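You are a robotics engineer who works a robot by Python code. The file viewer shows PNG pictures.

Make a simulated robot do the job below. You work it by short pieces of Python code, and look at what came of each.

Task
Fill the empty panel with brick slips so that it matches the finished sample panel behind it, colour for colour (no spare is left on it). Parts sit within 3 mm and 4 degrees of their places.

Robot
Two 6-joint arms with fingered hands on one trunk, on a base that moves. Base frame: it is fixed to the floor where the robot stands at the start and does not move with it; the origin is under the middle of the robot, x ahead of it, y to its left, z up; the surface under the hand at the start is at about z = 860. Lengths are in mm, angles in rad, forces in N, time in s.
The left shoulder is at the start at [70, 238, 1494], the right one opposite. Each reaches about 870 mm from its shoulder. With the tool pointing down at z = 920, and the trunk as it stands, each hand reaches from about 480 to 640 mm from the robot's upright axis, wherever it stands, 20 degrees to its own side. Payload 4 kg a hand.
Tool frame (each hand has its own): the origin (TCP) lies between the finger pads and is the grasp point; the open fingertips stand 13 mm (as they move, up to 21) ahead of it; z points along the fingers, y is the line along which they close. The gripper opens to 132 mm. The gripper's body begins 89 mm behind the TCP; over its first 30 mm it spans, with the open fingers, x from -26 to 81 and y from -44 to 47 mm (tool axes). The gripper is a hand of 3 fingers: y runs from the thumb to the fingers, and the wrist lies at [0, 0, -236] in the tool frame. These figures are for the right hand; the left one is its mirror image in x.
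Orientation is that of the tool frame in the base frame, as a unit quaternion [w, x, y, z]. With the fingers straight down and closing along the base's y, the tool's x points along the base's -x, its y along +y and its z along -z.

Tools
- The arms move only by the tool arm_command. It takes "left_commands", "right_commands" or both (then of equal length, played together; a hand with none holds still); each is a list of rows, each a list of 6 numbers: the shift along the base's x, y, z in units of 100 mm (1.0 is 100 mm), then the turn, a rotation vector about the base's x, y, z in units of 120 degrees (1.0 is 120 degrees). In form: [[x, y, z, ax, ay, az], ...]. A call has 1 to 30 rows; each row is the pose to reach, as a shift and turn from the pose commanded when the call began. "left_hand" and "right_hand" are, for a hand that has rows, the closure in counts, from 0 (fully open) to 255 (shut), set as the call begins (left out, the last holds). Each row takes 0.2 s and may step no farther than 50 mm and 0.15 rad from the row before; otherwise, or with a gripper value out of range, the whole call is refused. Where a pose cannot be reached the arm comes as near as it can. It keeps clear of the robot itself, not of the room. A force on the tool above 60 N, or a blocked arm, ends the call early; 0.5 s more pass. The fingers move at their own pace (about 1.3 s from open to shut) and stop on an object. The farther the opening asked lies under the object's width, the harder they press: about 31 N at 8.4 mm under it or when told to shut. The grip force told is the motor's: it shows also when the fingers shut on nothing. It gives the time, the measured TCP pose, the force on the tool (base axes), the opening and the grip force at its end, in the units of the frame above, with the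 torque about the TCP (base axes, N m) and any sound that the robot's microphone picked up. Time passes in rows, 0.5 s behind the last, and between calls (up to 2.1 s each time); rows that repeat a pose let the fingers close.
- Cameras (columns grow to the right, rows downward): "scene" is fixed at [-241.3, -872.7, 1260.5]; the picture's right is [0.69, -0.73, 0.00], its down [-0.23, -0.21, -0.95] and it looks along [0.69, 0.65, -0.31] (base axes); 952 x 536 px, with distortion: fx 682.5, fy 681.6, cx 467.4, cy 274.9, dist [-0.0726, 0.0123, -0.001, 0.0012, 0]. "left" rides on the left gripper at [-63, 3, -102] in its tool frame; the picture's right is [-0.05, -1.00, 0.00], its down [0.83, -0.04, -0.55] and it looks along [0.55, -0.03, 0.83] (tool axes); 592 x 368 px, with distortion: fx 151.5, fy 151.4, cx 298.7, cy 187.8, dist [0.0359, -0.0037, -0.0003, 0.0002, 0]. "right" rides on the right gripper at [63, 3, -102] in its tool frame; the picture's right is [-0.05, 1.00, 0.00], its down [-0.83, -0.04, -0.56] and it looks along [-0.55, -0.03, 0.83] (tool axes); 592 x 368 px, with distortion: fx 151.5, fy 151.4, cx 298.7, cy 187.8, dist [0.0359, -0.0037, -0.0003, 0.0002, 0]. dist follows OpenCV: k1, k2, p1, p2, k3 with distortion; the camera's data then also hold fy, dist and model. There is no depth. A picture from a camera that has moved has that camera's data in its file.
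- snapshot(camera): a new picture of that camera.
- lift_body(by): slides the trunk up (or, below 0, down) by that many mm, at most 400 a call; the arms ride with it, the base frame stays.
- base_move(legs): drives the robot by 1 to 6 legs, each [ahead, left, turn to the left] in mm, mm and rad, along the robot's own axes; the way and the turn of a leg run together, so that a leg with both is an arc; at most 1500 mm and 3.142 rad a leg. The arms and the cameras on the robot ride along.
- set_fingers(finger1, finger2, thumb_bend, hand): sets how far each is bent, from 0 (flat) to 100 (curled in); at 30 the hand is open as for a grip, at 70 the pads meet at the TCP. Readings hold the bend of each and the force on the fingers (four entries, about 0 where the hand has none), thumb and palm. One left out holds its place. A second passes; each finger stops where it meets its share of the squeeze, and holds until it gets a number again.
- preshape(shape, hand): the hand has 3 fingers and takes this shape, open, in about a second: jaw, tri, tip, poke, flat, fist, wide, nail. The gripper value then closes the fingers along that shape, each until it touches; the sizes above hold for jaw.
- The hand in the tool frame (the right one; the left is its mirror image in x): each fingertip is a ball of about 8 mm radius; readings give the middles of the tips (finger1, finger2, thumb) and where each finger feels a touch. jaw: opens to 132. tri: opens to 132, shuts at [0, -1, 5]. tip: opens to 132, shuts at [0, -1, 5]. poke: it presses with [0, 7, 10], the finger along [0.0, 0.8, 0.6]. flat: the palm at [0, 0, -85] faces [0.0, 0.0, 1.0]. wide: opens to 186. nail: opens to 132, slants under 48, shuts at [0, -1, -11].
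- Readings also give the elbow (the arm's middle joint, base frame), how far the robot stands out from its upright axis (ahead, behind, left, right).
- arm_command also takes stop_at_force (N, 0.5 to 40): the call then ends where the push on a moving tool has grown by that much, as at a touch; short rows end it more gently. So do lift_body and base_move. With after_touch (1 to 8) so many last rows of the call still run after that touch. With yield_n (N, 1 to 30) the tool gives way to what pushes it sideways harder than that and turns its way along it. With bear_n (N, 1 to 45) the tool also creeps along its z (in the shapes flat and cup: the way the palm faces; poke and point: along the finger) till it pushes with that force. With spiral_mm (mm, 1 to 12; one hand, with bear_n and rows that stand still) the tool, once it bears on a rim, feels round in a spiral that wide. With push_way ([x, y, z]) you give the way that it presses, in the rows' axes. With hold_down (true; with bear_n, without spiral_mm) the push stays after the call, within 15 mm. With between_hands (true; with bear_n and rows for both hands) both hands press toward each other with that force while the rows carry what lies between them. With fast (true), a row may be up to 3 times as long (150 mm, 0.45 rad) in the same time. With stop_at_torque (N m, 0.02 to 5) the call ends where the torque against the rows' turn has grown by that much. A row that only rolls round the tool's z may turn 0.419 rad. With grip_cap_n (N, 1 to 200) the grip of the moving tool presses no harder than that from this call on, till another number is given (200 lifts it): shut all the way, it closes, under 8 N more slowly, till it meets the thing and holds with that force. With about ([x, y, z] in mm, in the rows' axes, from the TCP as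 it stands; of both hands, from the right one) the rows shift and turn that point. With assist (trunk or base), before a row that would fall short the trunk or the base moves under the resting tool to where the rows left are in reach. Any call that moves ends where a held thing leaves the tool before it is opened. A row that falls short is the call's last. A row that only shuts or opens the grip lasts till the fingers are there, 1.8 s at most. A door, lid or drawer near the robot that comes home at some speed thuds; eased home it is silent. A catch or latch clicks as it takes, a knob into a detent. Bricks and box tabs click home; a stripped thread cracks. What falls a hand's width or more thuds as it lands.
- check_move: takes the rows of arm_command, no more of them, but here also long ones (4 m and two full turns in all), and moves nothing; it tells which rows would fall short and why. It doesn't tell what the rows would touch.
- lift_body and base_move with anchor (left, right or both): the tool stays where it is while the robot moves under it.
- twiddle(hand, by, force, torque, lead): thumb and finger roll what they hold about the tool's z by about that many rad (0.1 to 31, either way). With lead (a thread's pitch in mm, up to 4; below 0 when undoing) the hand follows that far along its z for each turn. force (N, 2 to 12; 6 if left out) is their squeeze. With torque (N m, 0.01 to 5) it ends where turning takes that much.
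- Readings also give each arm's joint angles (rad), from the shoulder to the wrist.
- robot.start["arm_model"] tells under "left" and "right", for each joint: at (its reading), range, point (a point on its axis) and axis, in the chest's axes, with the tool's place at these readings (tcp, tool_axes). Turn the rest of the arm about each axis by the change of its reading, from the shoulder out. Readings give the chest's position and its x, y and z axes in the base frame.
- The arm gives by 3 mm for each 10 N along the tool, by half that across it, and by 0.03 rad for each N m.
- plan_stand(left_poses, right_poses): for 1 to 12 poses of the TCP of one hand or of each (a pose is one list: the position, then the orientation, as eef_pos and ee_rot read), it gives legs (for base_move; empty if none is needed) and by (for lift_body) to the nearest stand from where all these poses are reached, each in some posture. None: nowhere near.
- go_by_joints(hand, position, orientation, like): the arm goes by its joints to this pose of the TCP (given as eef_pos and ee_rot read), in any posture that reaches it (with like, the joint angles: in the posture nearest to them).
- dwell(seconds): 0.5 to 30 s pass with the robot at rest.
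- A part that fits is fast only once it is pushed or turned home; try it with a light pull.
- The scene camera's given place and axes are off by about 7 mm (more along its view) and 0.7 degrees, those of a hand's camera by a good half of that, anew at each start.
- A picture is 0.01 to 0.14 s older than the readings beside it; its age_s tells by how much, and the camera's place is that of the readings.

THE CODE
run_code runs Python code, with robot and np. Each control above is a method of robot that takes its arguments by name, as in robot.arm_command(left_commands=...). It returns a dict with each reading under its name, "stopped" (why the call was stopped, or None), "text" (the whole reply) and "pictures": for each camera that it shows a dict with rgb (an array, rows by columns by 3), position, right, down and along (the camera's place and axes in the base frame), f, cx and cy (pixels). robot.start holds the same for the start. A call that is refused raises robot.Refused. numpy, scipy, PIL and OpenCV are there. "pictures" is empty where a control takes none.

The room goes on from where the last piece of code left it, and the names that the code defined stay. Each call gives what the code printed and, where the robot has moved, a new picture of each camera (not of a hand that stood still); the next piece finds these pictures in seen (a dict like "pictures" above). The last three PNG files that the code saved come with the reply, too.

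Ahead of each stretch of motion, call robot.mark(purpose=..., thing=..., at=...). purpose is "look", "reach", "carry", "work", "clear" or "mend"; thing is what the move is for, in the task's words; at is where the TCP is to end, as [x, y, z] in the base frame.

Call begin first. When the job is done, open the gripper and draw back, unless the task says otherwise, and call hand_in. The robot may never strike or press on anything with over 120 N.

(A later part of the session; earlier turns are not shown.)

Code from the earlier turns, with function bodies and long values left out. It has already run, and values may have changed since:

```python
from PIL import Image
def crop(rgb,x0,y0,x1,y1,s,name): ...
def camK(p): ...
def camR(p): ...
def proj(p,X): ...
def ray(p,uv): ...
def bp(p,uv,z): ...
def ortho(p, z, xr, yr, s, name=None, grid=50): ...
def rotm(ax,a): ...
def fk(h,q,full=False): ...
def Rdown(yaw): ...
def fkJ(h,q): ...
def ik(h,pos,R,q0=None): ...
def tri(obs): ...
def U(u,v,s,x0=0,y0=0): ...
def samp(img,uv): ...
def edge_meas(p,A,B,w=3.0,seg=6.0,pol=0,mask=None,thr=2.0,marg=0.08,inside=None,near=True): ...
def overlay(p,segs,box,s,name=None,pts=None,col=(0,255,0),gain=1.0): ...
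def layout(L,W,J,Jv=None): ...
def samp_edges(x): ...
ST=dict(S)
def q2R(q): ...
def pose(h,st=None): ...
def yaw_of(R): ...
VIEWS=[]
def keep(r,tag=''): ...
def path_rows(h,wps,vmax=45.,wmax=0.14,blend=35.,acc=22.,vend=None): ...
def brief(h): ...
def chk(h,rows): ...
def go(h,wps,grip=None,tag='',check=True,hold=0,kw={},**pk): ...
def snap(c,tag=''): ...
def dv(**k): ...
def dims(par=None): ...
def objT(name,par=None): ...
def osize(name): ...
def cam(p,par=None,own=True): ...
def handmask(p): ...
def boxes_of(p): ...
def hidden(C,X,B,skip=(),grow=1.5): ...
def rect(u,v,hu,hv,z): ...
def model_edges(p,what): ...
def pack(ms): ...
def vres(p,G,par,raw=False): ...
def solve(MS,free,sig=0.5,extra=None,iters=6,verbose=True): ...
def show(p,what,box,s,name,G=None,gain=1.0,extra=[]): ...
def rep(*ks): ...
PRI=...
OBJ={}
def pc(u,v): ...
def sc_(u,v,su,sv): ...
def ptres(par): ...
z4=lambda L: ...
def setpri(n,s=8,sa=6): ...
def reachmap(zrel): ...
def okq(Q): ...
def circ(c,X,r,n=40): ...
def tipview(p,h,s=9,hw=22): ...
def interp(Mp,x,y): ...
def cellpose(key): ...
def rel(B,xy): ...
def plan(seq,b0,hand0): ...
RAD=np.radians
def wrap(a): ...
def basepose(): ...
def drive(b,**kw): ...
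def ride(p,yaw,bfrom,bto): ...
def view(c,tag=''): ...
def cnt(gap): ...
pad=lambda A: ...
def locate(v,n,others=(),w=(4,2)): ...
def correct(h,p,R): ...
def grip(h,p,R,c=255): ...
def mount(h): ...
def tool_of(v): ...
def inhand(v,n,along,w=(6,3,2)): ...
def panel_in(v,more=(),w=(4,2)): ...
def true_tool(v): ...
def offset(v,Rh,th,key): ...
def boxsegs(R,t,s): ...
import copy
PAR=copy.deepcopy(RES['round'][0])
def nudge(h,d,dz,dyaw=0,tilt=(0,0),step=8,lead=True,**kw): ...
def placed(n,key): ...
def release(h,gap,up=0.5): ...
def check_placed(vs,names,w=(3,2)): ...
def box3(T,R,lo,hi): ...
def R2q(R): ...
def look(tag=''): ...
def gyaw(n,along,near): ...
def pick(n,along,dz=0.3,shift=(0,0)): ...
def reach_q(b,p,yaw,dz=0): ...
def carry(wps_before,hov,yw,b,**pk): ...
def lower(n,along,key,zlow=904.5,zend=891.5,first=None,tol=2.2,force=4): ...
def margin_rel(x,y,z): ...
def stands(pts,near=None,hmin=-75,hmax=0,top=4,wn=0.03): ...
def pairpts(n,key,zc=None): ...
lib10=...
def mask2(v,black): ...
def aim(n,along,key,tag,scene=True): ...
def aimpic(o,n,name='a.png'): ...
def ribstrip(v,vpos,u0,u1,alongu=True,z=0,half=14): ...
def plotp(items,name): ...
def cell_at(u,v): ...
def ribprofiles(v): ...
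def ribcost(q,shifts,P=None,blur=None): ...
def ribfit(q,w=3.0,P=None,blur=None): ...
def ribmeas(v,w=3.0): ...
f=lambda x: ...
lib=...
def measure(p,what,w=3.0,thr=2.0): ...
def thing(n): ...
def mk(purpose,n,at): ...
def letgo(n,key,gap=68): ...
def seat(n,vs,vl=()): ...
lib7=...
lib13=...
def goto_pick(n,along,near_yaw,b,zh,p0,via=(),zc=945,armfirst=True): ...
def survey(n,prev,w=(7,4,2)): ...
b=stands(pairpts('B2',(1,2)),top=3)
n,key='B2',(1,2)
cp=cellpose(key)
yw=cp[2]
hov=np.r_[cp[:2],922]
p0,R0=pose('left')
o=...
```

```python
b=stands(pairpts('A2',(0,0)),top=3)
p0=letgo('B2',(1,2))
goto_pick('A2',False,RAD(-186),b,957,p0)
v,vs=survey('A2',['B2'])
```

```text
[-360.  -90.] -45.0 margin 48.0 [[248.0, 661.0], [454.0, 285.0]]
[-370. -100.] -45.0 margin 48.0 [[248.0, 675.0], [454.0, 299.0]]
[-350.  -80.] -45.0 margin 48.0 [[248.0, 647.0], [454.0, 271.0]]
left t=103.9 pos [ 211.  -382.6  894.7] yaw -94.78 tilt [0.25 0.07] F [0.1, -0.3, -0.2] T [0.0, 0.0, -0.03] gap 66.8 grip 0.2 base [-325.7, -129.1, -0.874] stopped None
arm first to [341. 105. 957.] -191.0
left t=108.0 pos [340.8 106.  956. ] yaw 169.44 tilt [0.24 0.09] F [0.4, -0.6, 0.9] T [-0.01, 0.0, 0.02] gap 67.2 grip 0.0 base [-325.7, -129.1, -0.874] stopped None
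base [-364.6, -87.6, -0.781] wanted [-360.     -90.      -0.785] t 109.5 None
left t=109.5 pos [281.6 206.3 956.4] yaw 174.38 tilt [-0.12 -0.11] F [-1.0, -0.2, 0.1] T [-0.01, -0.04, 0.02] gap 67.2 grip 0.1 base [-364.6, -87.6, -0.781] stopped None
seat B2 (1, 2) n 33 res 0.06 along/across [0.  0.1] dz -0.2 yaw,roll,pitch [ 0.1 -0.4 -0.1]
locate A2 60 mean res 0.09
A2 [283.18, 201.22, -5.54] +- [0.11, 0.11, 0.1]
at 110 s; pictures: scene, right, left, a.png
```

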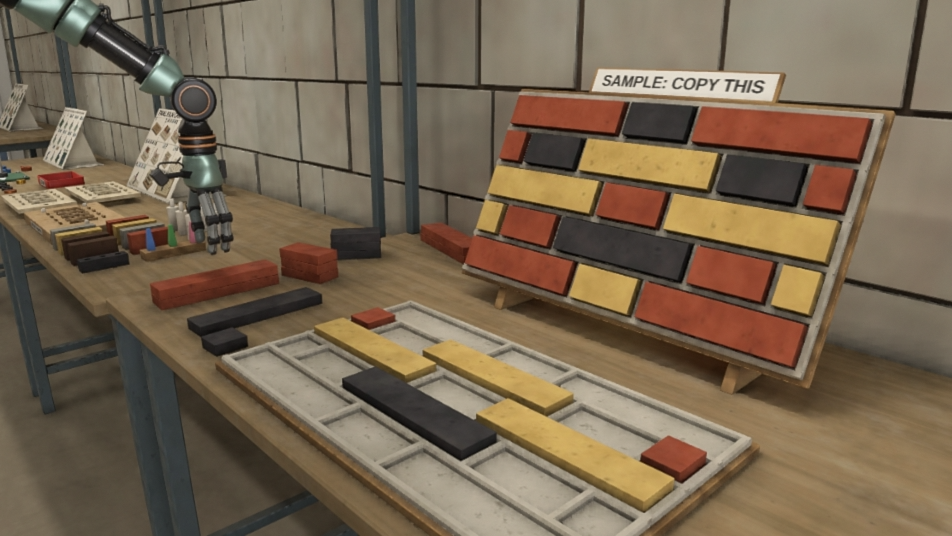

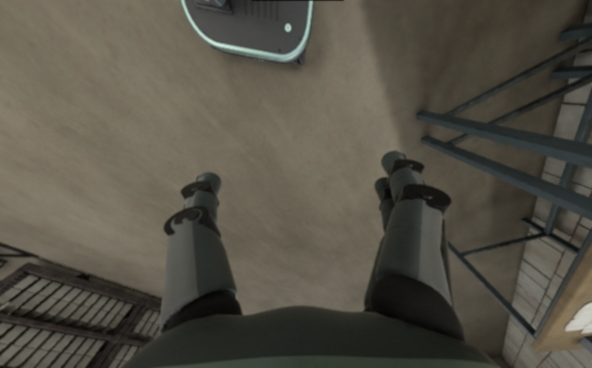

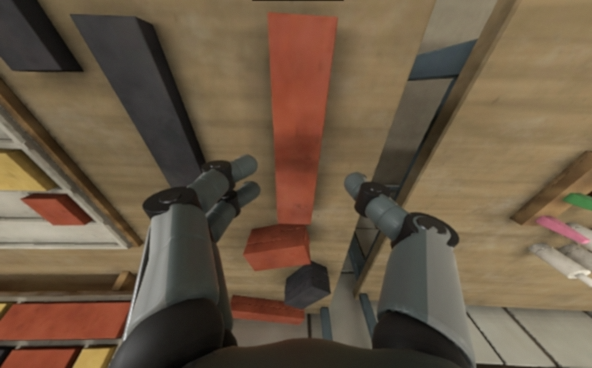

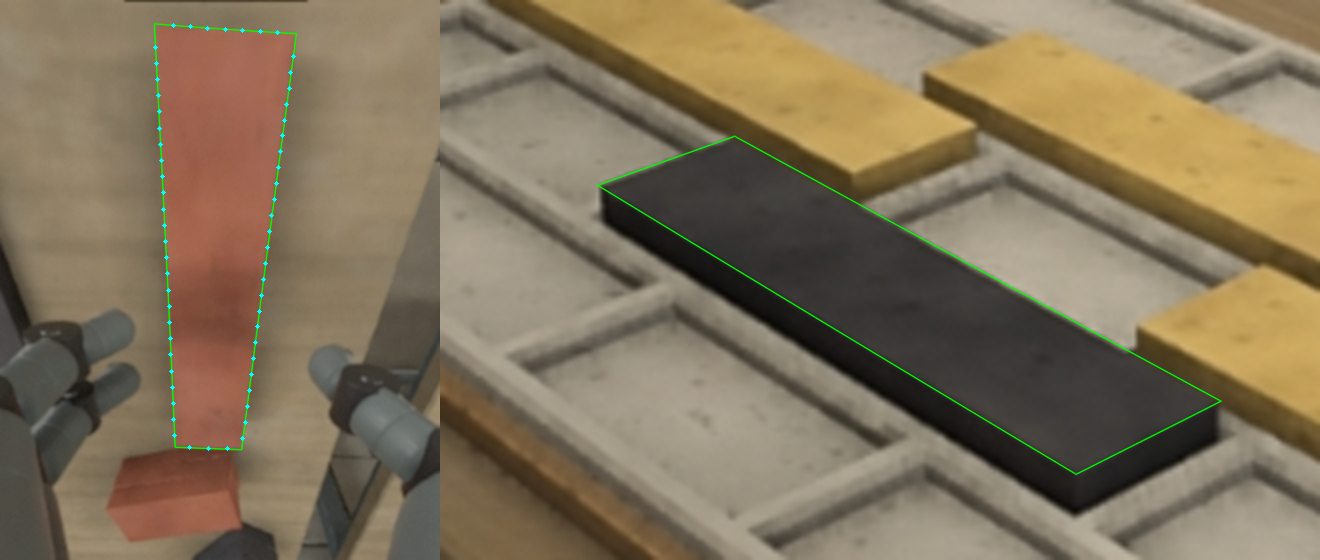

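```python
n,key='A2',(0,0)
pick(n,False,dz=-0.3)
cp=cellpose(key); yw=cp[2]; hov=np.r_[cp[:2],922]; p0,R0=pose('left'); mk('carry',n,np.r_[cp[:2],895])
carry([(p0+[0,0,48],None),(hov+[8,28,16],yw)],hov,yw,None,blend=35)
o=aim(n,False,key,'over %s'%(key,))
if np.hypot(*o[3])<12:
    ok,o=lower(n,False,key,first=o,zend=893)
aimpic(o,n)
```

```text
locate A2 60 mean res 0.09
A2 [283.19, 201.21, -5.54] +- [0.11, 0.12, 0.1]
left t=111.4 pos [287.9 199.1 895.2] yaw 174.38 tilt [ 0.11 -0.01] F [-0.7, -0.8, -0.6] T [-0.02, 0.01, -0.02] gap 67.2 grip 0.1 base [-364.5, -87.9, -0.781] stopped None
locate A2 67 mean res 0.29
A2 [284.94, 201.14, -5.53] +- [0.71, 0.11, 0.08]
left to go [-3.9  2.2  1.1] -0.1
left t=112.7 pos [282.8 202.6 895.9] yaw 174.38 tilt [ 0.11 -0.01] F [1.1, 0.0, 1.1] T [-0.01, 0.01, 0.0] gap 45.1 grip 30.2 base [-364.5, -87.9, -0.781] stopped None
left t=116.8 pos [ 163.6 -210.4  921.9] yaw -94.78 tilt [0.09 0.24] F [0.4, 0.1, -3.2] T [0.0, 0.02, 0.02] gap 44.6 grip 30.7 base [-364.5, -87.9, -0.781] stopped None
panel 6 med 0.06 v70 [-0.0, 0.03, 0.01, -0.57, 0.11, -0.35] +- [0.07, 0.06, 0.08, 0.68, 0.71, 0.44]
held A2 [(63, 0.12), (27, 0.64)] in tool [ 2.12 -0.03  0.63] yaw -0.08 sd [0.13 0.71 0.21] [0.07 0.6  0.15]
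to go: xy [ 0.2  -0.46] yaw 0.21 tilt [-0.13 -0.16] slip top z 921.9
left t=117.7 pos [ 161.6 -210.9  905.4] yaw -94.78 tilt [0.18 0.32] F [0.4, -0.8, -3.6] T [-0.02, 0.02, 0.01] gap 44.6 grip 31.1 base [-364.5, -87.9, -0.781] stopped None
panel 2 med 0.11 v72 [0.0, -0.0, 0.0, 0.01, 0.11, 0.07] +- [0.07, 0.07, 0.08, 0.9, 0.79, 0.53]
held A2 [(63, 0.13), (27, 0.97)] in tool [3.44 0.05 1.  ] yaw -0.12 sd [0.13 0.66 0.23] [0.07 0.68 0.14]
to go: xy [-0.16 -1.84] yaw 0.24 tilt [0.03 0.23] slip top z 904.0
left t=119.1 pos [ 163.2 -211.5  895.4] yaw -94.78 tilt [0.01 0.16] F [1.0, 1.2, -1.9] T [-0.02, -0.08, 0.03] gap 44.5 grip 30.6 base [-364.5, -87.9, -0.781] stopped None
panel 2 med 0.23 v74 [-0.01, 0.01, -0.01, -0.02, -0.19, -0.13] +- [0.07, 0.07, 0.09, 0.9, 0.8, 0.53]
held A2 [(64, 0.1), (26, 0.76)] in tool [ 3.25 -0.05  0.99] yaw -0.06 sd [0.13 0.74 0.23] [0.07 0.64 0.15]
to go: xy [-1.14 -0.64] yaw 0.14 tilt [1.79 0.06] slip top z 893.4
at 119 s; pictures: scene, right, left, a.png
```

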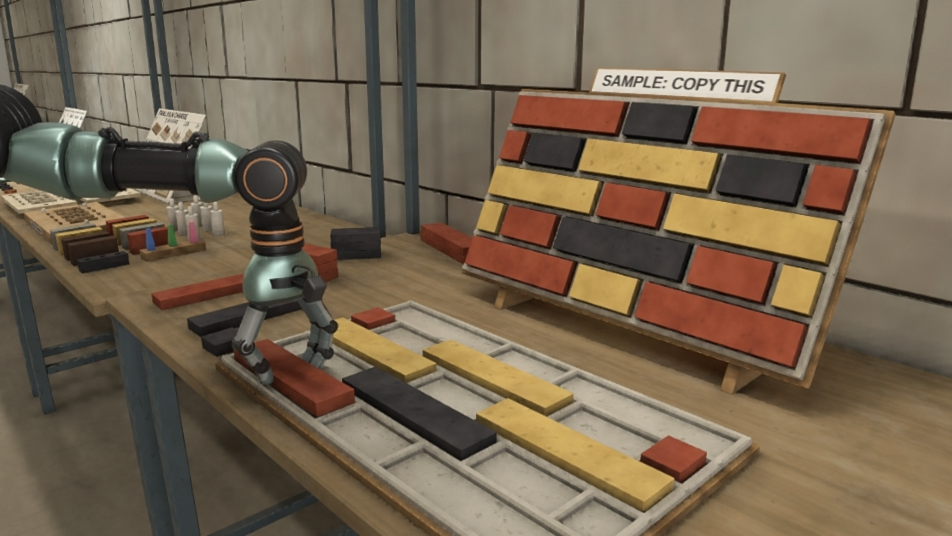

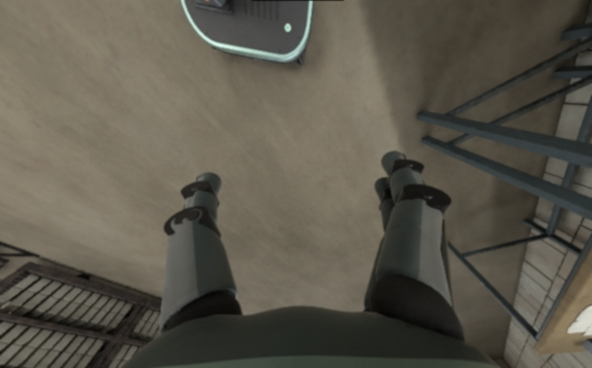

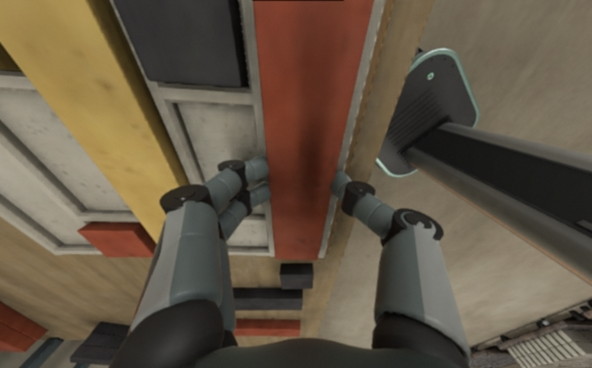

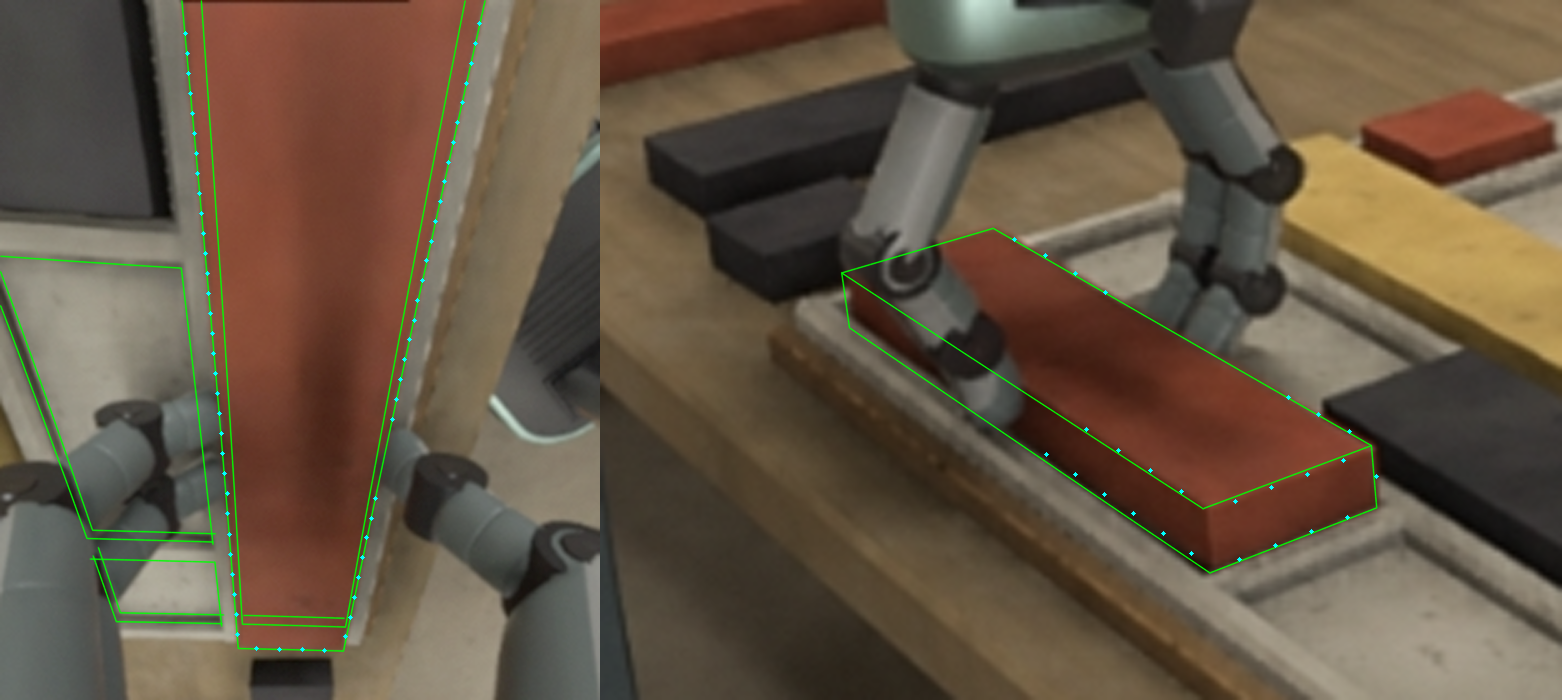

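```python
a0=lib.index("            for i in range(4):\n                j=(i+1)%4\n                if not covered:"); a1=lib.index("    return E\ndef measure")
lib=lib[:a0]+'''            for i in range(4):
                j=(i+1)%4; lat=(Cl-Q[i]@d)@ns[i]; th=np.arctan2(abs(lat),Cl[2]); hand=o['on']=='hand'
                bev=lambda a,b: np.outer(ns[i],dv(e=a))+np.outer([0,0,1],dv(e=b))
                if not covered:
                    if not vis[i]: o_=bev(np.cos(th)-1,np.sin(th)-1); E.append((name,Q[i]+o_,Q[j]+o_,ins,pol,1.0,'sil'))
                    elif lat/Cl[2]>0.2: o_=bev(-.29,-.29); E.append((name,Q[i]+o_,Q[j]+o_,ins,0 if hand else 1,0.4 if hand else 0.7,'cr'))
                if vis[i] and ((o['on']=='table' and o['n']==1) or hand) and lat/Cl[2]>0.2 and not(hand and t[2]<900 and p['cam']=='scene'):
                    o_=bev(np.cos(th)-1,1-np.sin(th)); E.append((name,Qb[i]+o_,Qb[j]+o_,ins,pol,0.7 if hand else 0.4,'bot'))
                if vis[i]!=vis[j] and Cl[2]<0.8*np.linalg.norm(Cl) and o['on'] in('table','hand'):
                    o_=np.outer(np.add(ns[i],ns[j]),dv(e=-.29)); E.append((name,Q[j]+o_,Qb[j]+o_,ins+np.outer([0,0,1],dv(T=-.5)),pol,0.9,'ver'))
'''+lib[a1:]
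open('lib.py','w').write(lib); exec(lib)
pairs=[(x['id'],x['scene']['id'],list(x['M'][x['id']])[0]) for x in VIEWS if 'scene' in x and x['tag'].startswith(('over','low'))]; print(pairs)
sv=copy.deepcopy(PAR); so=copy.deepcopy(OBJ)
def refit(i,j,n):
    v=VIEWS[i]; T,R=true_tool(v); OBJ[n]['on']='hand'; X=T+R@OBJ[n]['th']; PAR[n]=np.r_[X[:2],yaw_of(R),X[2],0,0]; PRI[n]=(PAR[n].copy(),[4,4,.03,3,.015,.03])
    for w in(3,2):
        M={k:pack(measure(VIEWS[k],[n],w)) for k in(i,j)}; solve(M,[n],iters=3,verbose=False,sig=0.3)
    return [np.abs(vres(VIEWS[k],M[k],PAR,True)).mean() for k in(i,j)],(objT(n)[1]-T)@R
for e in [0,0.8,1.5,2.2]:
    PAR['dims'][5]=e; rs=[refit(*p) for p in pairs]; print(e,np.mean([r[0] for r in rs],0).round(2),np.array([r[1][0] for r in rs]).round(1),np.array([r[1][2] for r in rs]).round(1))
PAR=sv; OBJ=so
```

```text
[(28, 29, 'F3'), (30, 31, 'F3'), (32, 33, 'F3'), (40, 41, 'F2'), (42, 43, 'F2'), (50, 51, 'F1'), (52, 53, 'F1'), (60, 61, 'B2'), (62, 63, 'B2'), (70, 71, 'A2'), (72, 73, 'A2')]
0 [0.13 0.84] [ 1.   1.1  0.5  0.2 -0.6  0.5  0.6  0.7  1.6  2.4  3.5] [-1.2 -1.2 -1.3 -0.6 -0.7  0.5  0.3 -0.5 -0.2  0.7  1. ]
0.8 [0.12 0.52] [-0.   0.  -0.2 -0.7 -1.4 -0.2 -0.1  0.1  0.8  1.6  2.2] [-2.  -2.  -2.  -1.3 -1.4 -0.2 -0.3 -1.1 -1.   0.   0.2]
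1.5 [0.11 0.34] [-0.7 -0.8 -0.8 -1.4 -2.1 -0.6 -0.6 -0.5 -0.2  0.8  1.1] [-2.5 -2.6 -2.5 -1.8 -1.9 -0.5 -0.7 -1.7 -1.8 -0.6 -0.4]
2.2 [0.12 0.34] [-0.8 -1.1 -1.2 -1.9 -2.6 -0.4 -1.  -1.  -1.   0.   0.2] [-2.9 -3.  -3.  -2.3 -2.5 -0.7 -1.  -2.1 -2.4 -1.1 -1. ]
at 119 s; pictures: none, as the robot has not moved
```

```python
PAR['dims'][5]=1.6; PRI['dims'][0][5]=1.6
lib10=lib10.replace("Gp=panel_in(v); v['held']=None","Gp=panel_in(v,[m for m in v['objs'] if OBJ[m]['on']=='panel' and OBJ[m]['c']!='k']); v['held']=None").replace("np.array([0,0.7,-0.3])","np.array([0,0.4,-1.2])"); exec(lib10); open('lib10.py','w').write(lib10)
vs=[x for x in VIEWS if x['cam']=='scene' and x['tag']=='hover A2'][-1]; vl=[x for x in VIEWS if x['cam']=='left' and x['tag']=='hover B2'][0]
for m in['G2','G1','F3','F2','F1','B2']: seat(m,vs)
OBJ['A2']['th']=np.array([1.,0,-0.5])
o=aim('A2',False,(0,0),'in (0,0) b'); aimpic(o,'A2')
```

```text
seat G2 (3, 0) n 10 res 0.07 along/across [-0. -0.] dz -0.2 yaw,roll,pitch [0.1 0.4 0.4]
seat G1 (3, 4) n 14 res 0.11 along/across [-1.1 -0.6] dz -0.1 yaw,roll,pitch [0.  0.4 0.5]
seat F3 (3, 2) n 38 res 0.05 along/across [-0.  -0.1] dz 0.1 yaw,roll,pitch [0.3 0.7 0.1]
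seat F2 (2, 0) n 30 res 0.09 along/across [-0.2 -0.3] dz -0.4 yaw,roll,pitch [0.3 0.8 0.2]
seat F1 (2, 2) n 52 res 0.09 along/across [-0.  -0.2] dz -0.3 yaw,roll,pitch [0.4 1.  0.2]
seat B2 (1, 2) n 33 res 0.04 along/across [0.1 0.1] dz 0.2 yaw,roll,pitch [0.2 0.4 0.1]
panel 65 med 0.33 v76 [-0.02, 0.04, 0.03, 0.74, 0.25, -0.65] +- [0.06, 0.06, 0.08, 0.46, 0.62, 0.38]
held A2 [(62, 0.11), (17, 0.24)] in tool [ 1.07 -0.04 -0.47] yaw -0.07 sd [0.14 0.77 0.21] [0.07 0.63 0.16]
to go: xy [-1.56  1.08] yaw 0.11 tilt [ 1.64 -0.16] slip top z 894.4
at 119 s; pictures: a.png
```

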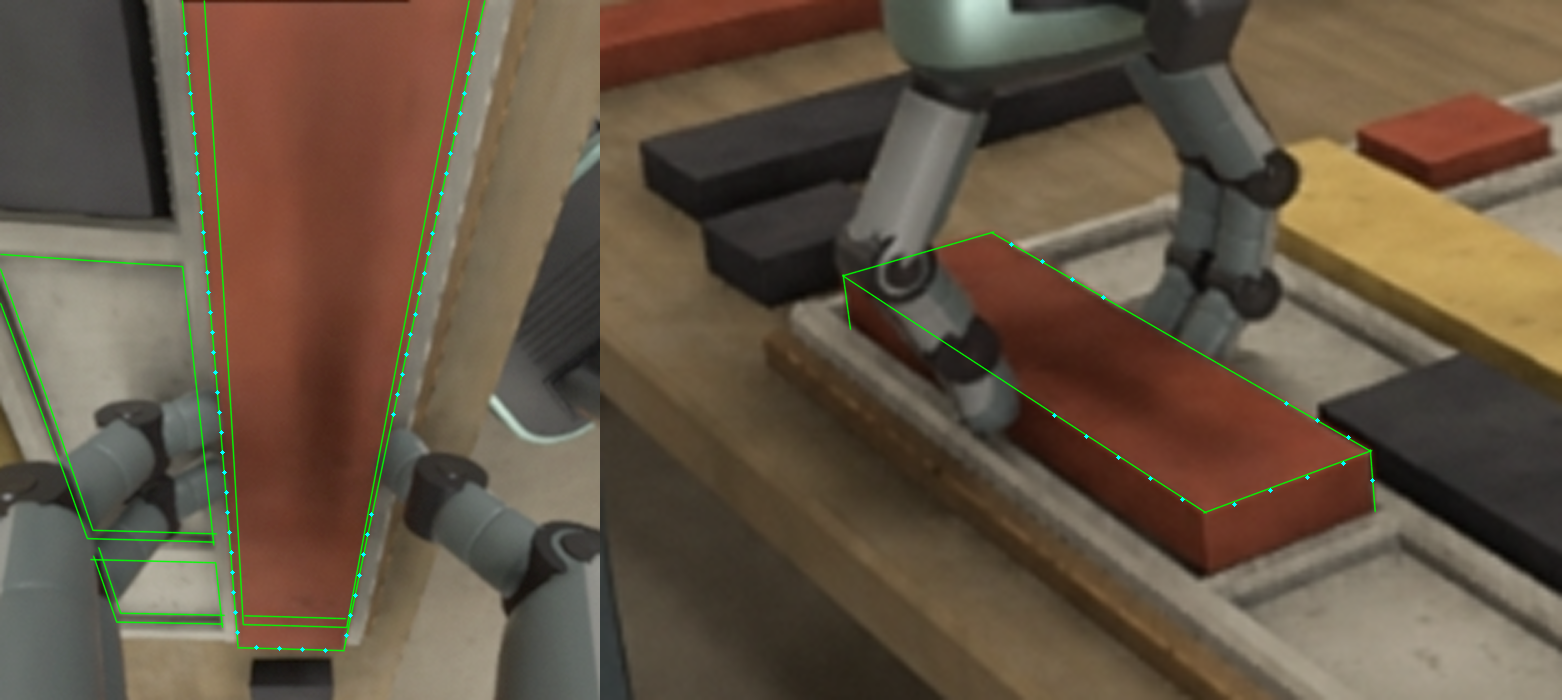

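```python
nudge('left',np.array([-1.1,1.7]),-0.3,lead=False)
o=aim('A2',False,(0,0),'in (0,0) c'); aimpic(o,'A2')
```

```text
left t=119.5 pos [ 162.8 -211.4  895.4] yaw -94.62 tilt [-0.08  0.08] F [0.5, 0.1, -0.7] T [-0.02, -0.11, 0.02] gap 44.5 grip 31.0 base [-364.4, -87.9, -0.781] stopped None
panel 66 med 0.33 v78 [-0.02, 0.04, 0.03, 0.82, 0.25, -0.6] +- [0.06, 0.06, 0.08, 0.45, 0.62, 0.38]
held A2 [(64, 0.1), (18, 0.31)] in tool [ 1.23  0.03 -0.39] yaw -0.03 sd [0.13 0.78 0.22] [0.07 0.62 0.16]
to go: xy [-1.37  0.79] yaw 0.06 tilt [ 1.57 -0.27] slip top z 894.3
at 120 s; pictures: scene, a.png
```

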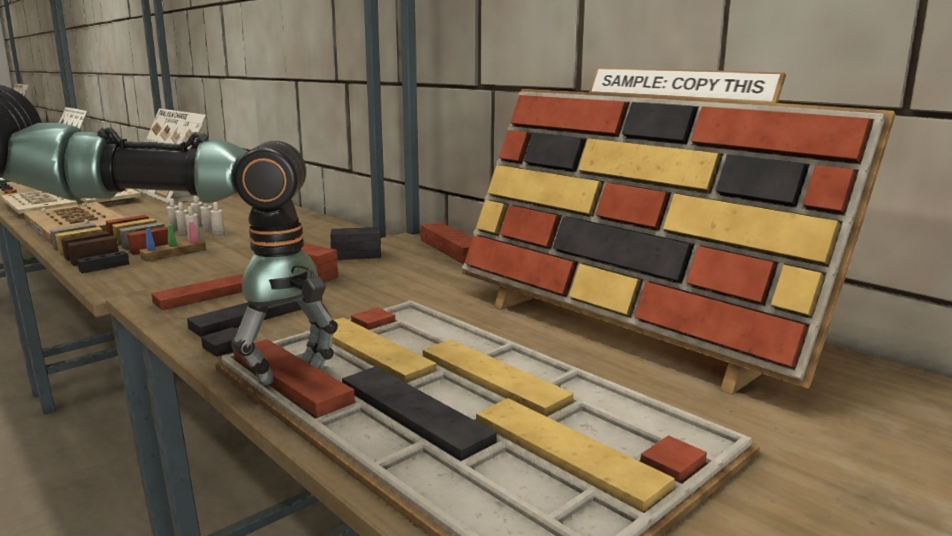

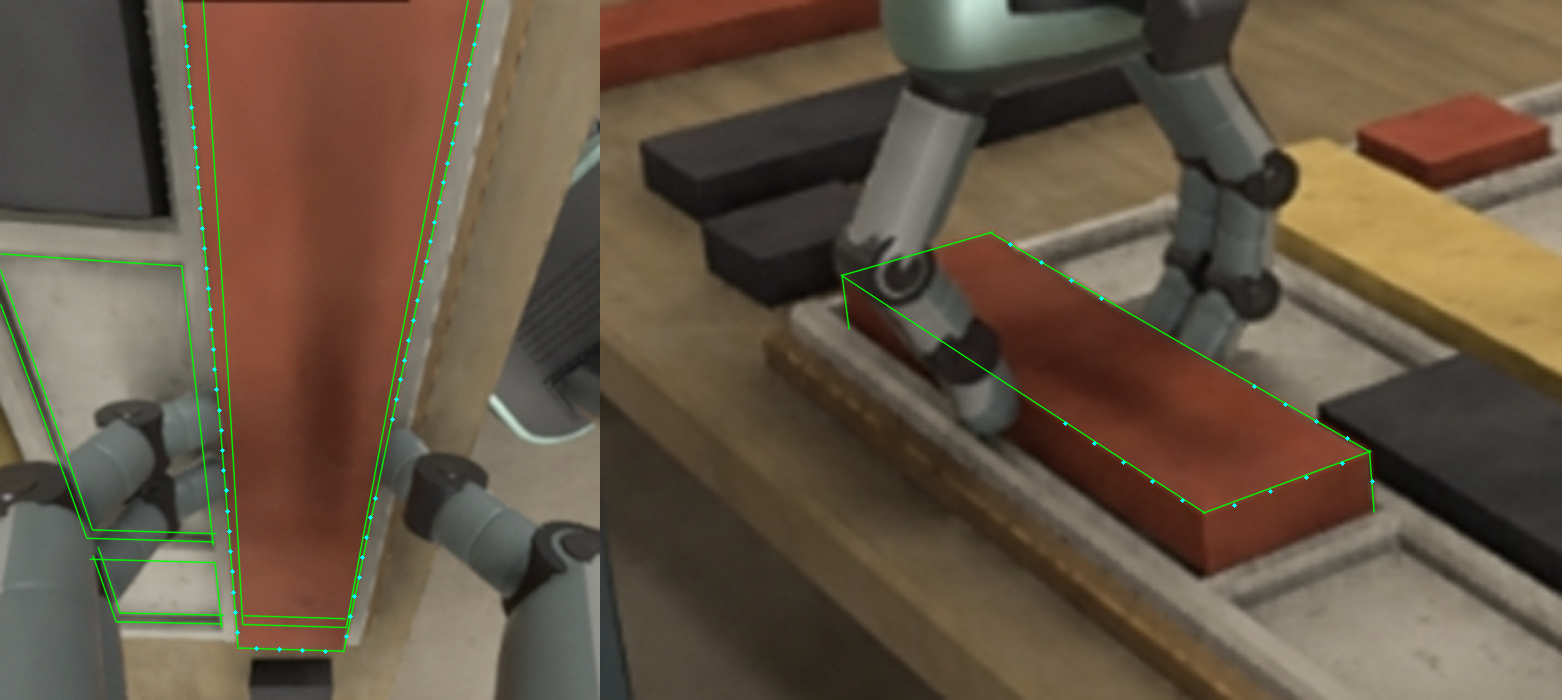

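```python
p0=letgo('A2',(0,0))
v=look('released A2'); vs=view('scene','released A2'); panel_in(v,['F2','G2']); seat('A2',vs,[v])
i2=show(vs,['A2'],(190,290,410,430),5,'a.png');
```

```text
left t=121.0 pos [ 161.2 -211.8  892.8] yaw -94.62 tilt [0.09 0.24] F [-0.3, 0.1, 0.3] T [0.01, 0.03, 0.04] gap 68.3 grip 0.3 base [-364.5, -87.9, -0.781] stopped None
panel 63 med 0.4 v80 [-0.01, 0.02, 0.04, 1.11, 0.45, -0.26] +- [0.06, 0.06, 0.08, 0.44, 0.63, 0.37]
seat A2 (0, 0) n 86 res 0.18 along/across [-0.3  0.1] dz -0.5 yaw,roll,pitch [0.1 0.3 0.1]
at 121 s; pictures: scene, left, a.png
```

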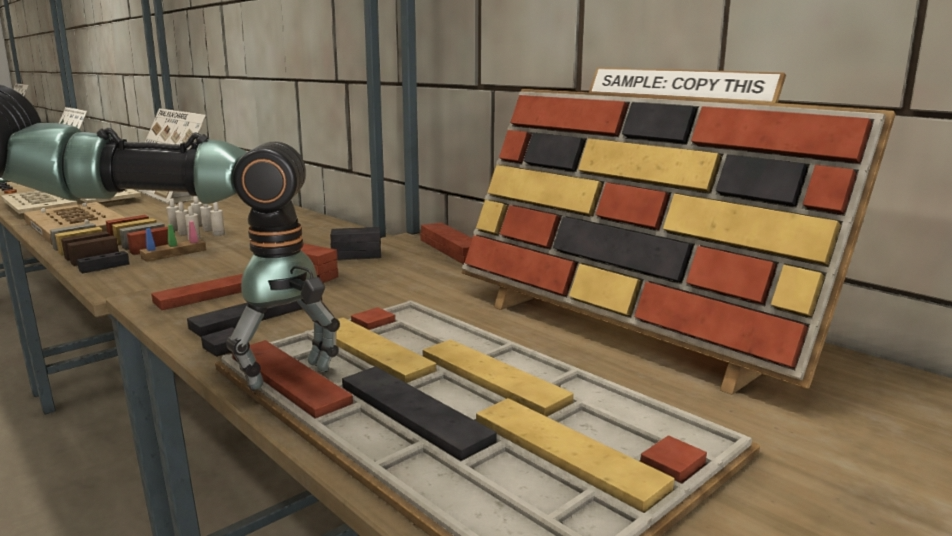

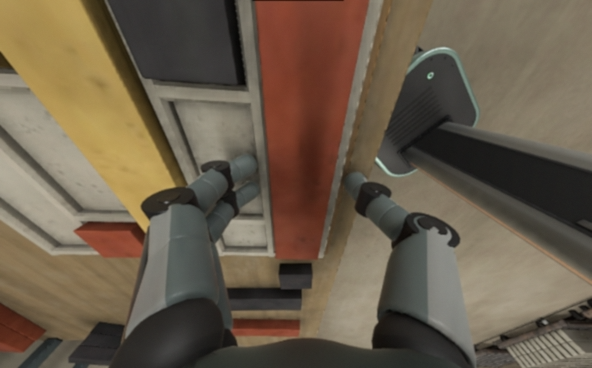

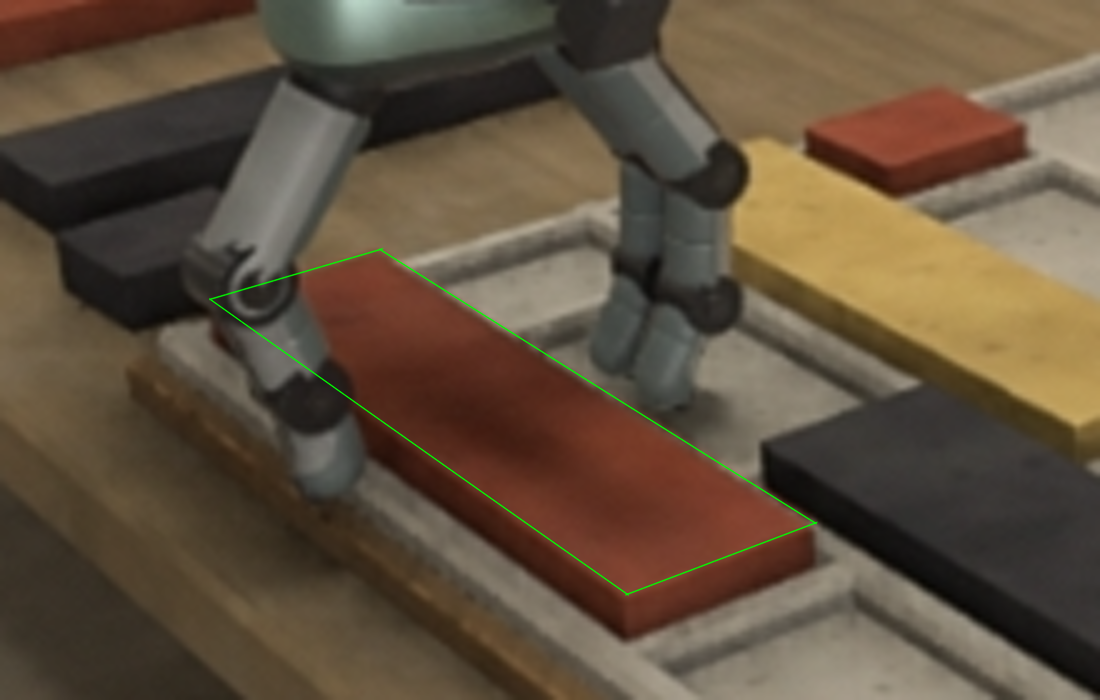

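```python
n='A1'; PAR[n]=np.array([283.5,201.5,RAD(-5.)]); p0,_=pose('left')
goto_pick(n,False,RAD(-186),None,940,p0,zc=940)
v,vs=survey(n,['A2'])
cp=cellpose((0,2)); b=stands([np.r_[cp[:2],893],np.r_[cp[:2],935]],top=3)
```

```text
left t=125.1 pos [282.6 200.7 939.8] yaw 175.19 tilt [0.01 0.23] F [-0.4, 0.2, -0.3] T [0.02, 0.0, 0.0] gap 67.7 grip 0.1 base [-364.5, -87.9, -0.781] stopped None
seat A2 (0, 0) n 31 res 0.09 along/across [-0.3 -0.6] dz -0.5 yaw,roll,pitch [0.3 0.6 0.2]
locate A1 60 mean res 0.21
A1 [282.63, 201.0, -6.57] +- [0.11, 0.13, 0.11]
[-350. -200.] -60.0 margin 46.0 [[541.0, 249.0], [541.0, 249.0]]
[-360. -210.] -60.0 margin 53.0 [[538.0, 262.0], [538.0, 262.0]]
[-370. -210.] -60.0 margin 46.0 [[543.0, 271.0], [543.0, 271.0]]
at 125 s; pictures: scene, left, a.png
```

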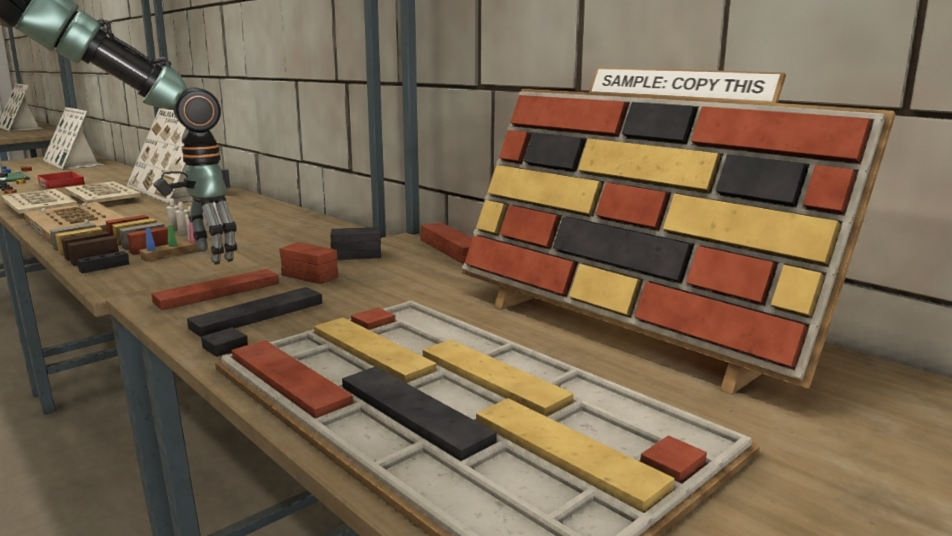

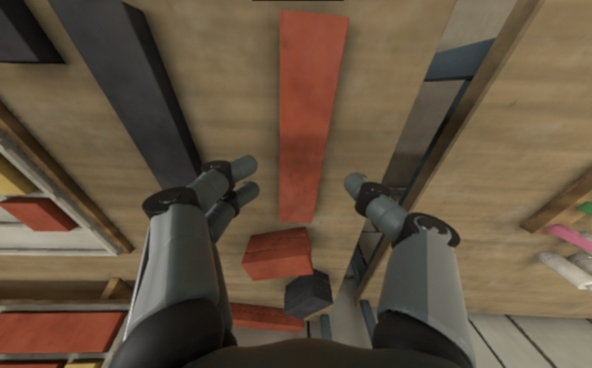

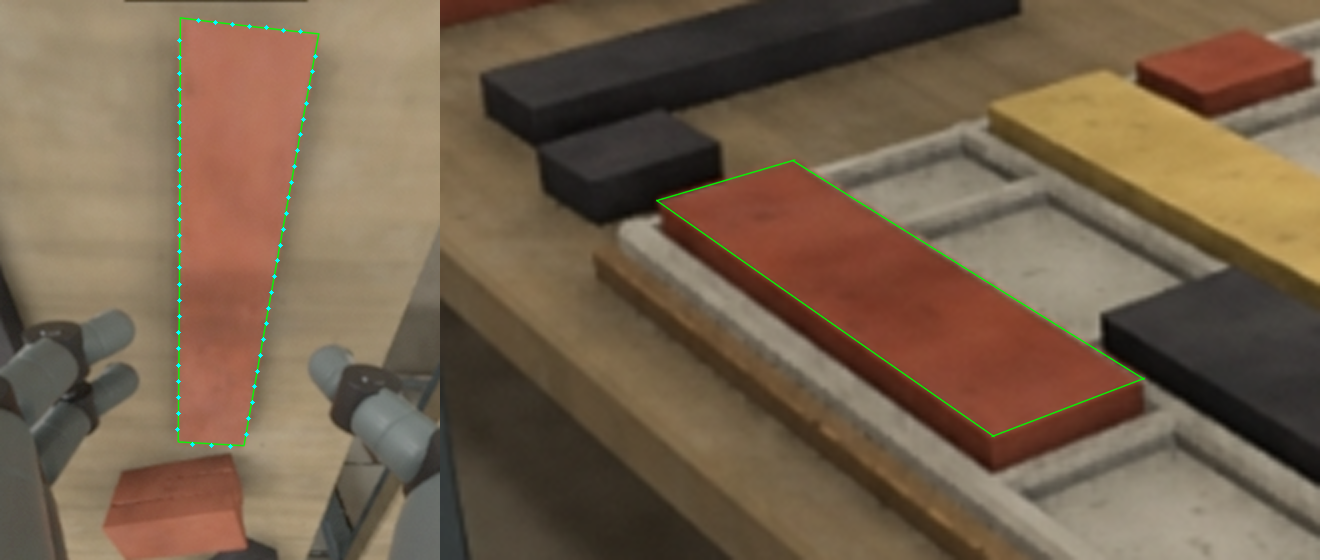

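```python
n,key='A1',(0,2)
pick(n,False,dz=0.0)
cp=cellpose(key); yw=cp[2]; hov=np.r_[cp[:2],926]; p0,R0=pose('left'); mk('carry',n,np.r_[cp[:2],895])
carry([(p0+[0,0,62],None)],hov,yw,np.array([-350,-220,RAD(-60)]),blend=35)
o=aim(n,False,key,'over %s'%(key,))
if np.hypot(*o[3])<14:
    ok,o=lower(n,False,key,first=o,zend=894)
aimpic(o,n)
```

```text
locate A1 60 mean res 0.21
A1 [282.63, 200.98, -6.56] +- [0.11, 0.13, 0.11]
left t=126.3 pos [284.7 201.4 876.4] yaw 173.12 tilt [0.12 0.11] F [-0.4, 0.6, 0.0] T [-0.01, -0.01, 0.01] gap 67.7 grip 0.0 base [-364.5, -87.9, -0.781] stopped None
locate A1 67 mean res 0.4
A1 [285.05, 201.37, -6.6] +- [0.63, 0.12, 0.09]
left to go [-0.9 -0.1  0.9] 0.3
left t=127.6 pos [284.8 201.9 876.5] yaw 173.12 tilt [ 0.23 -0.01] F [-0.6, -0.7, 0.5] T [-0.01, 0.0, 0.0] gap 44.9 grip 31.3 base [-364.5, -87.9, -0.781] stopped None
arm first to [ 190. -273.  926.] -79.0
left t=131.9 pos [ 191.8 -270.6  926.6] yaw -79.29 tilt [ 0.09 -0.07] F [-0.1, 0.8, -4.1] T [-0.03, 0.0, 0.02] gap 44.3 grip 31.0 base [-364.5, -87.9, -0.781] stopped None
base [-347.3, -226.7, -1.052] wanted [-350.    -220.      -1.047] t 133.8 None
left t=133.8 pos [ 137.  -546.4  926.6] yaw -94.78 tilt [ 0.16 -0.17] F [0.0, -0.9, -4.1] T [0.02, -0.04, 0.0] gap 44.3 grip 30.8 base [-347.3, -226.7, -1.052] stopped None
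panel 85 med 0.36 v86 [-0.01, 0.01, 0.05, 0.25, -0.47, -0.0] +- [0.06, 0.06, 0.07, 0.37, 0.31, 0.39]
held A1 [(63, 0.16), (51, 0.34)] in tool [-0.58  0.56 -1.04] yaw 0.16 sd [0.12 0.43 0.15] [0.08 0.41 0.11]
to go: xy [-1.87  2.52] yaw -0.03 tilt [-0.5   0.33] slip top z 926.8
left t=135.8 pos [ 136.  -543.   904.1] yaw -94.78 tilt [-0.57 -0.06] F [0.3, -0.2, -3.5] T [0.0, 0.01, -0.01] gap 44.3 grip 31.1 base [-347.2, -226.4, -1.052] stopped None
panel 72 med 0.31 v88 [-0.03, 0.01, 0.04, 1.39, -0.77, 0.26] +- [0.06, 0.06, 0.07, 0.43, 0.39, 0.36]
held A1 [(64, 0.12), (35, 0.33)] in tool [ 0.01  0.61 -0.85] yaw 0.14 sd [0.12 0.55 0.17] [0.07 0.5  0.14]
to go: xy [-0.98 -1.57] yaw -0.12 tilt [0.33 0.17] slip top z 904.9
left t=137.2 pos [ 134.  -544.2  895.2] yaw -94.78 tilt [-0.57 -0.06] F [0.6, 0.1, -2.4] T [0.03, 0.0, -0.02] gap 44.3 grip 30.7 base [-347.2, -226.4, -1.052] stopped None
panel 69 med 0.32 v90 [-0.04, 0.04, 0.06, 0.83, -0.02, -0.53] +- [0.06, 0.06, 0.08, 0.44, 0.61, 0.38]
held A1 [(64, 0.1), (24, 0.53)] in tool [ 0.57  0.71 -0.92] yaw 0.13 sd [0.12 0.68 0.2 ] [0.07 0.55 0.16]
to go: xy [-0.89 -2.19] yaw -0.0 tilt [ 0.07 -0.28] slip top z 894.2
at 137 s; pictures: scene, right, left, a.png
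```

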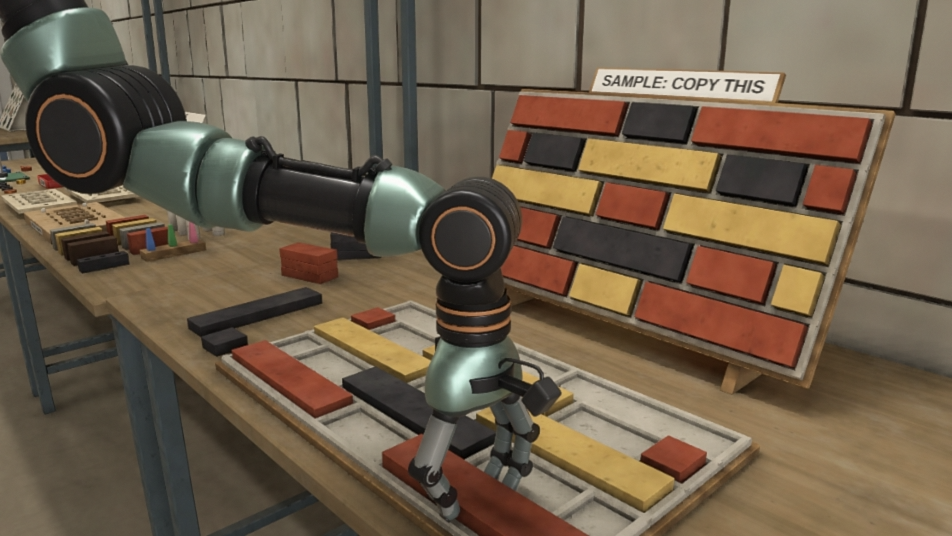

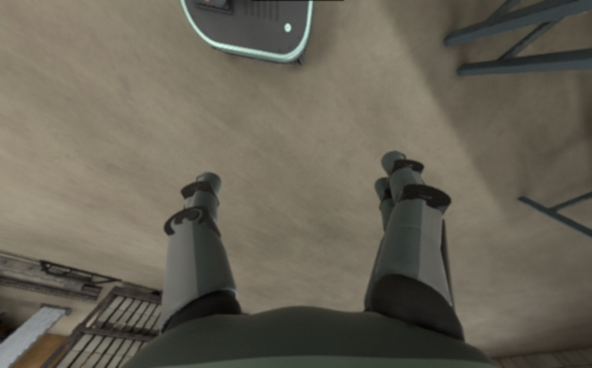

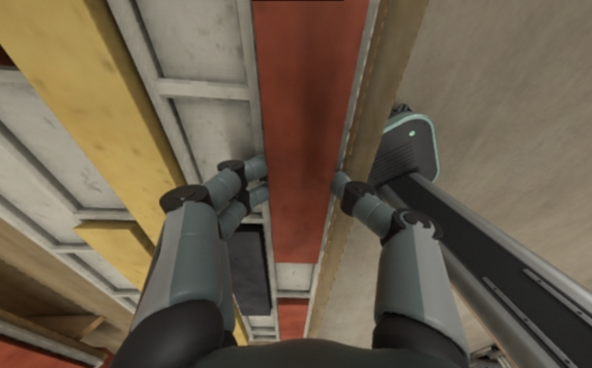

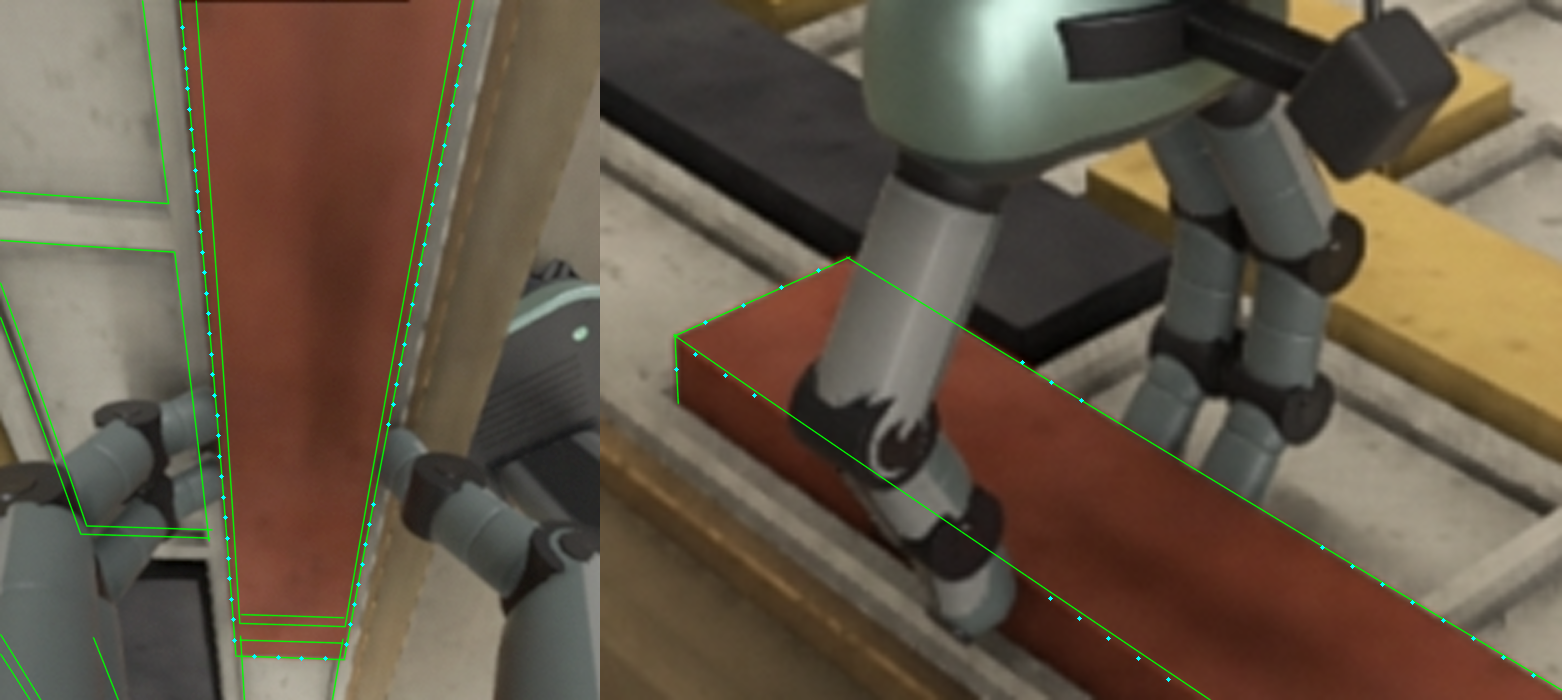

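```python
lib10=lib10.replace("Gp=panel_in(v,[m for m in v['objs'] if OBJ[m]['on']=='panel' and OBJ[m]['c']!='k'])","Gp=panel_in(v)"); exec(lib10); open('lib10.py','w').write(lib10)
vr=view('right','legs'); crop(vr['rgb'],150,0,592,260,3,'a.png')
print(bp(cam(vr),[(445,41),(459,73),(521,198)],0).round())
for zz in(150,200,250,300): 
    X=bp(cam(vr),[(184,10),(212,48),(300,55),(312,10)],zz); print(zz,[np.r_[rel(basepose(),p[:2])].round().tolist() for p in X])
vs=[x for x in VIEWS if x['cam']=='scene' and x['tag']=='hover A1'][-1]; crop(vs['rgb'],90,280,330,536,3,'b.png')
for uv in[(168,530),(186,530),(204,530),(125,400),(140,400)]:
    d=ray(cam(vs),uv)[0]; c0=cam(vs)['position']; print(uv,[(c0+d*(yy-c0[1])/d[1]).round().tolist() for yy in(220,260,300)])
```

```text
[[   76. -1028.     0.]
 [   62. -1220.     0.]
 [  -25. -2537.     0.]]
150 [[-276.0, -110.0], [-191.0, -207.0], [196.0, -177.0], [226.0, -41.0]]
200 [[-250.0, -119.0], [-170.0, -211.0], [197.0, -182.0], [225.0, -54.0]]
250 [[-224.0, -128.0], [-148.0, -215.0], [197.0, -188.0], [224.0, -67.0]]
300 [[-198.0, -138.0], [-127.0, -218.0], [198.0, -193.0], [223.0, -80.0]]
(168, 530) [[134.0, 220.0, 428.0], [148.0, 260.0, 398.0], [161.0, 300.0, 368.0]]
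(186, 530) [[167.0, 220.0, 409.0], [181.0, 260.0, 379.0], [196.0, 300.0, 348.0]]
(204, 530) [[201.0, 220.0, 390.0], [217.0, 260.0, 359.0], [233.0, 300.0, 327.0]]
(125, 400) [[103.0, 220.0, 711.0], [116.0, 260.0, 691.0], [128.0, 300.0, 671.0]]
(140, 400) [[127.0, 220.0, 702.0], [141.0, 260.0, 681.0], [154.0, 300.0, 661.0]]
at 137 s; pictures: a.png, b.png
```

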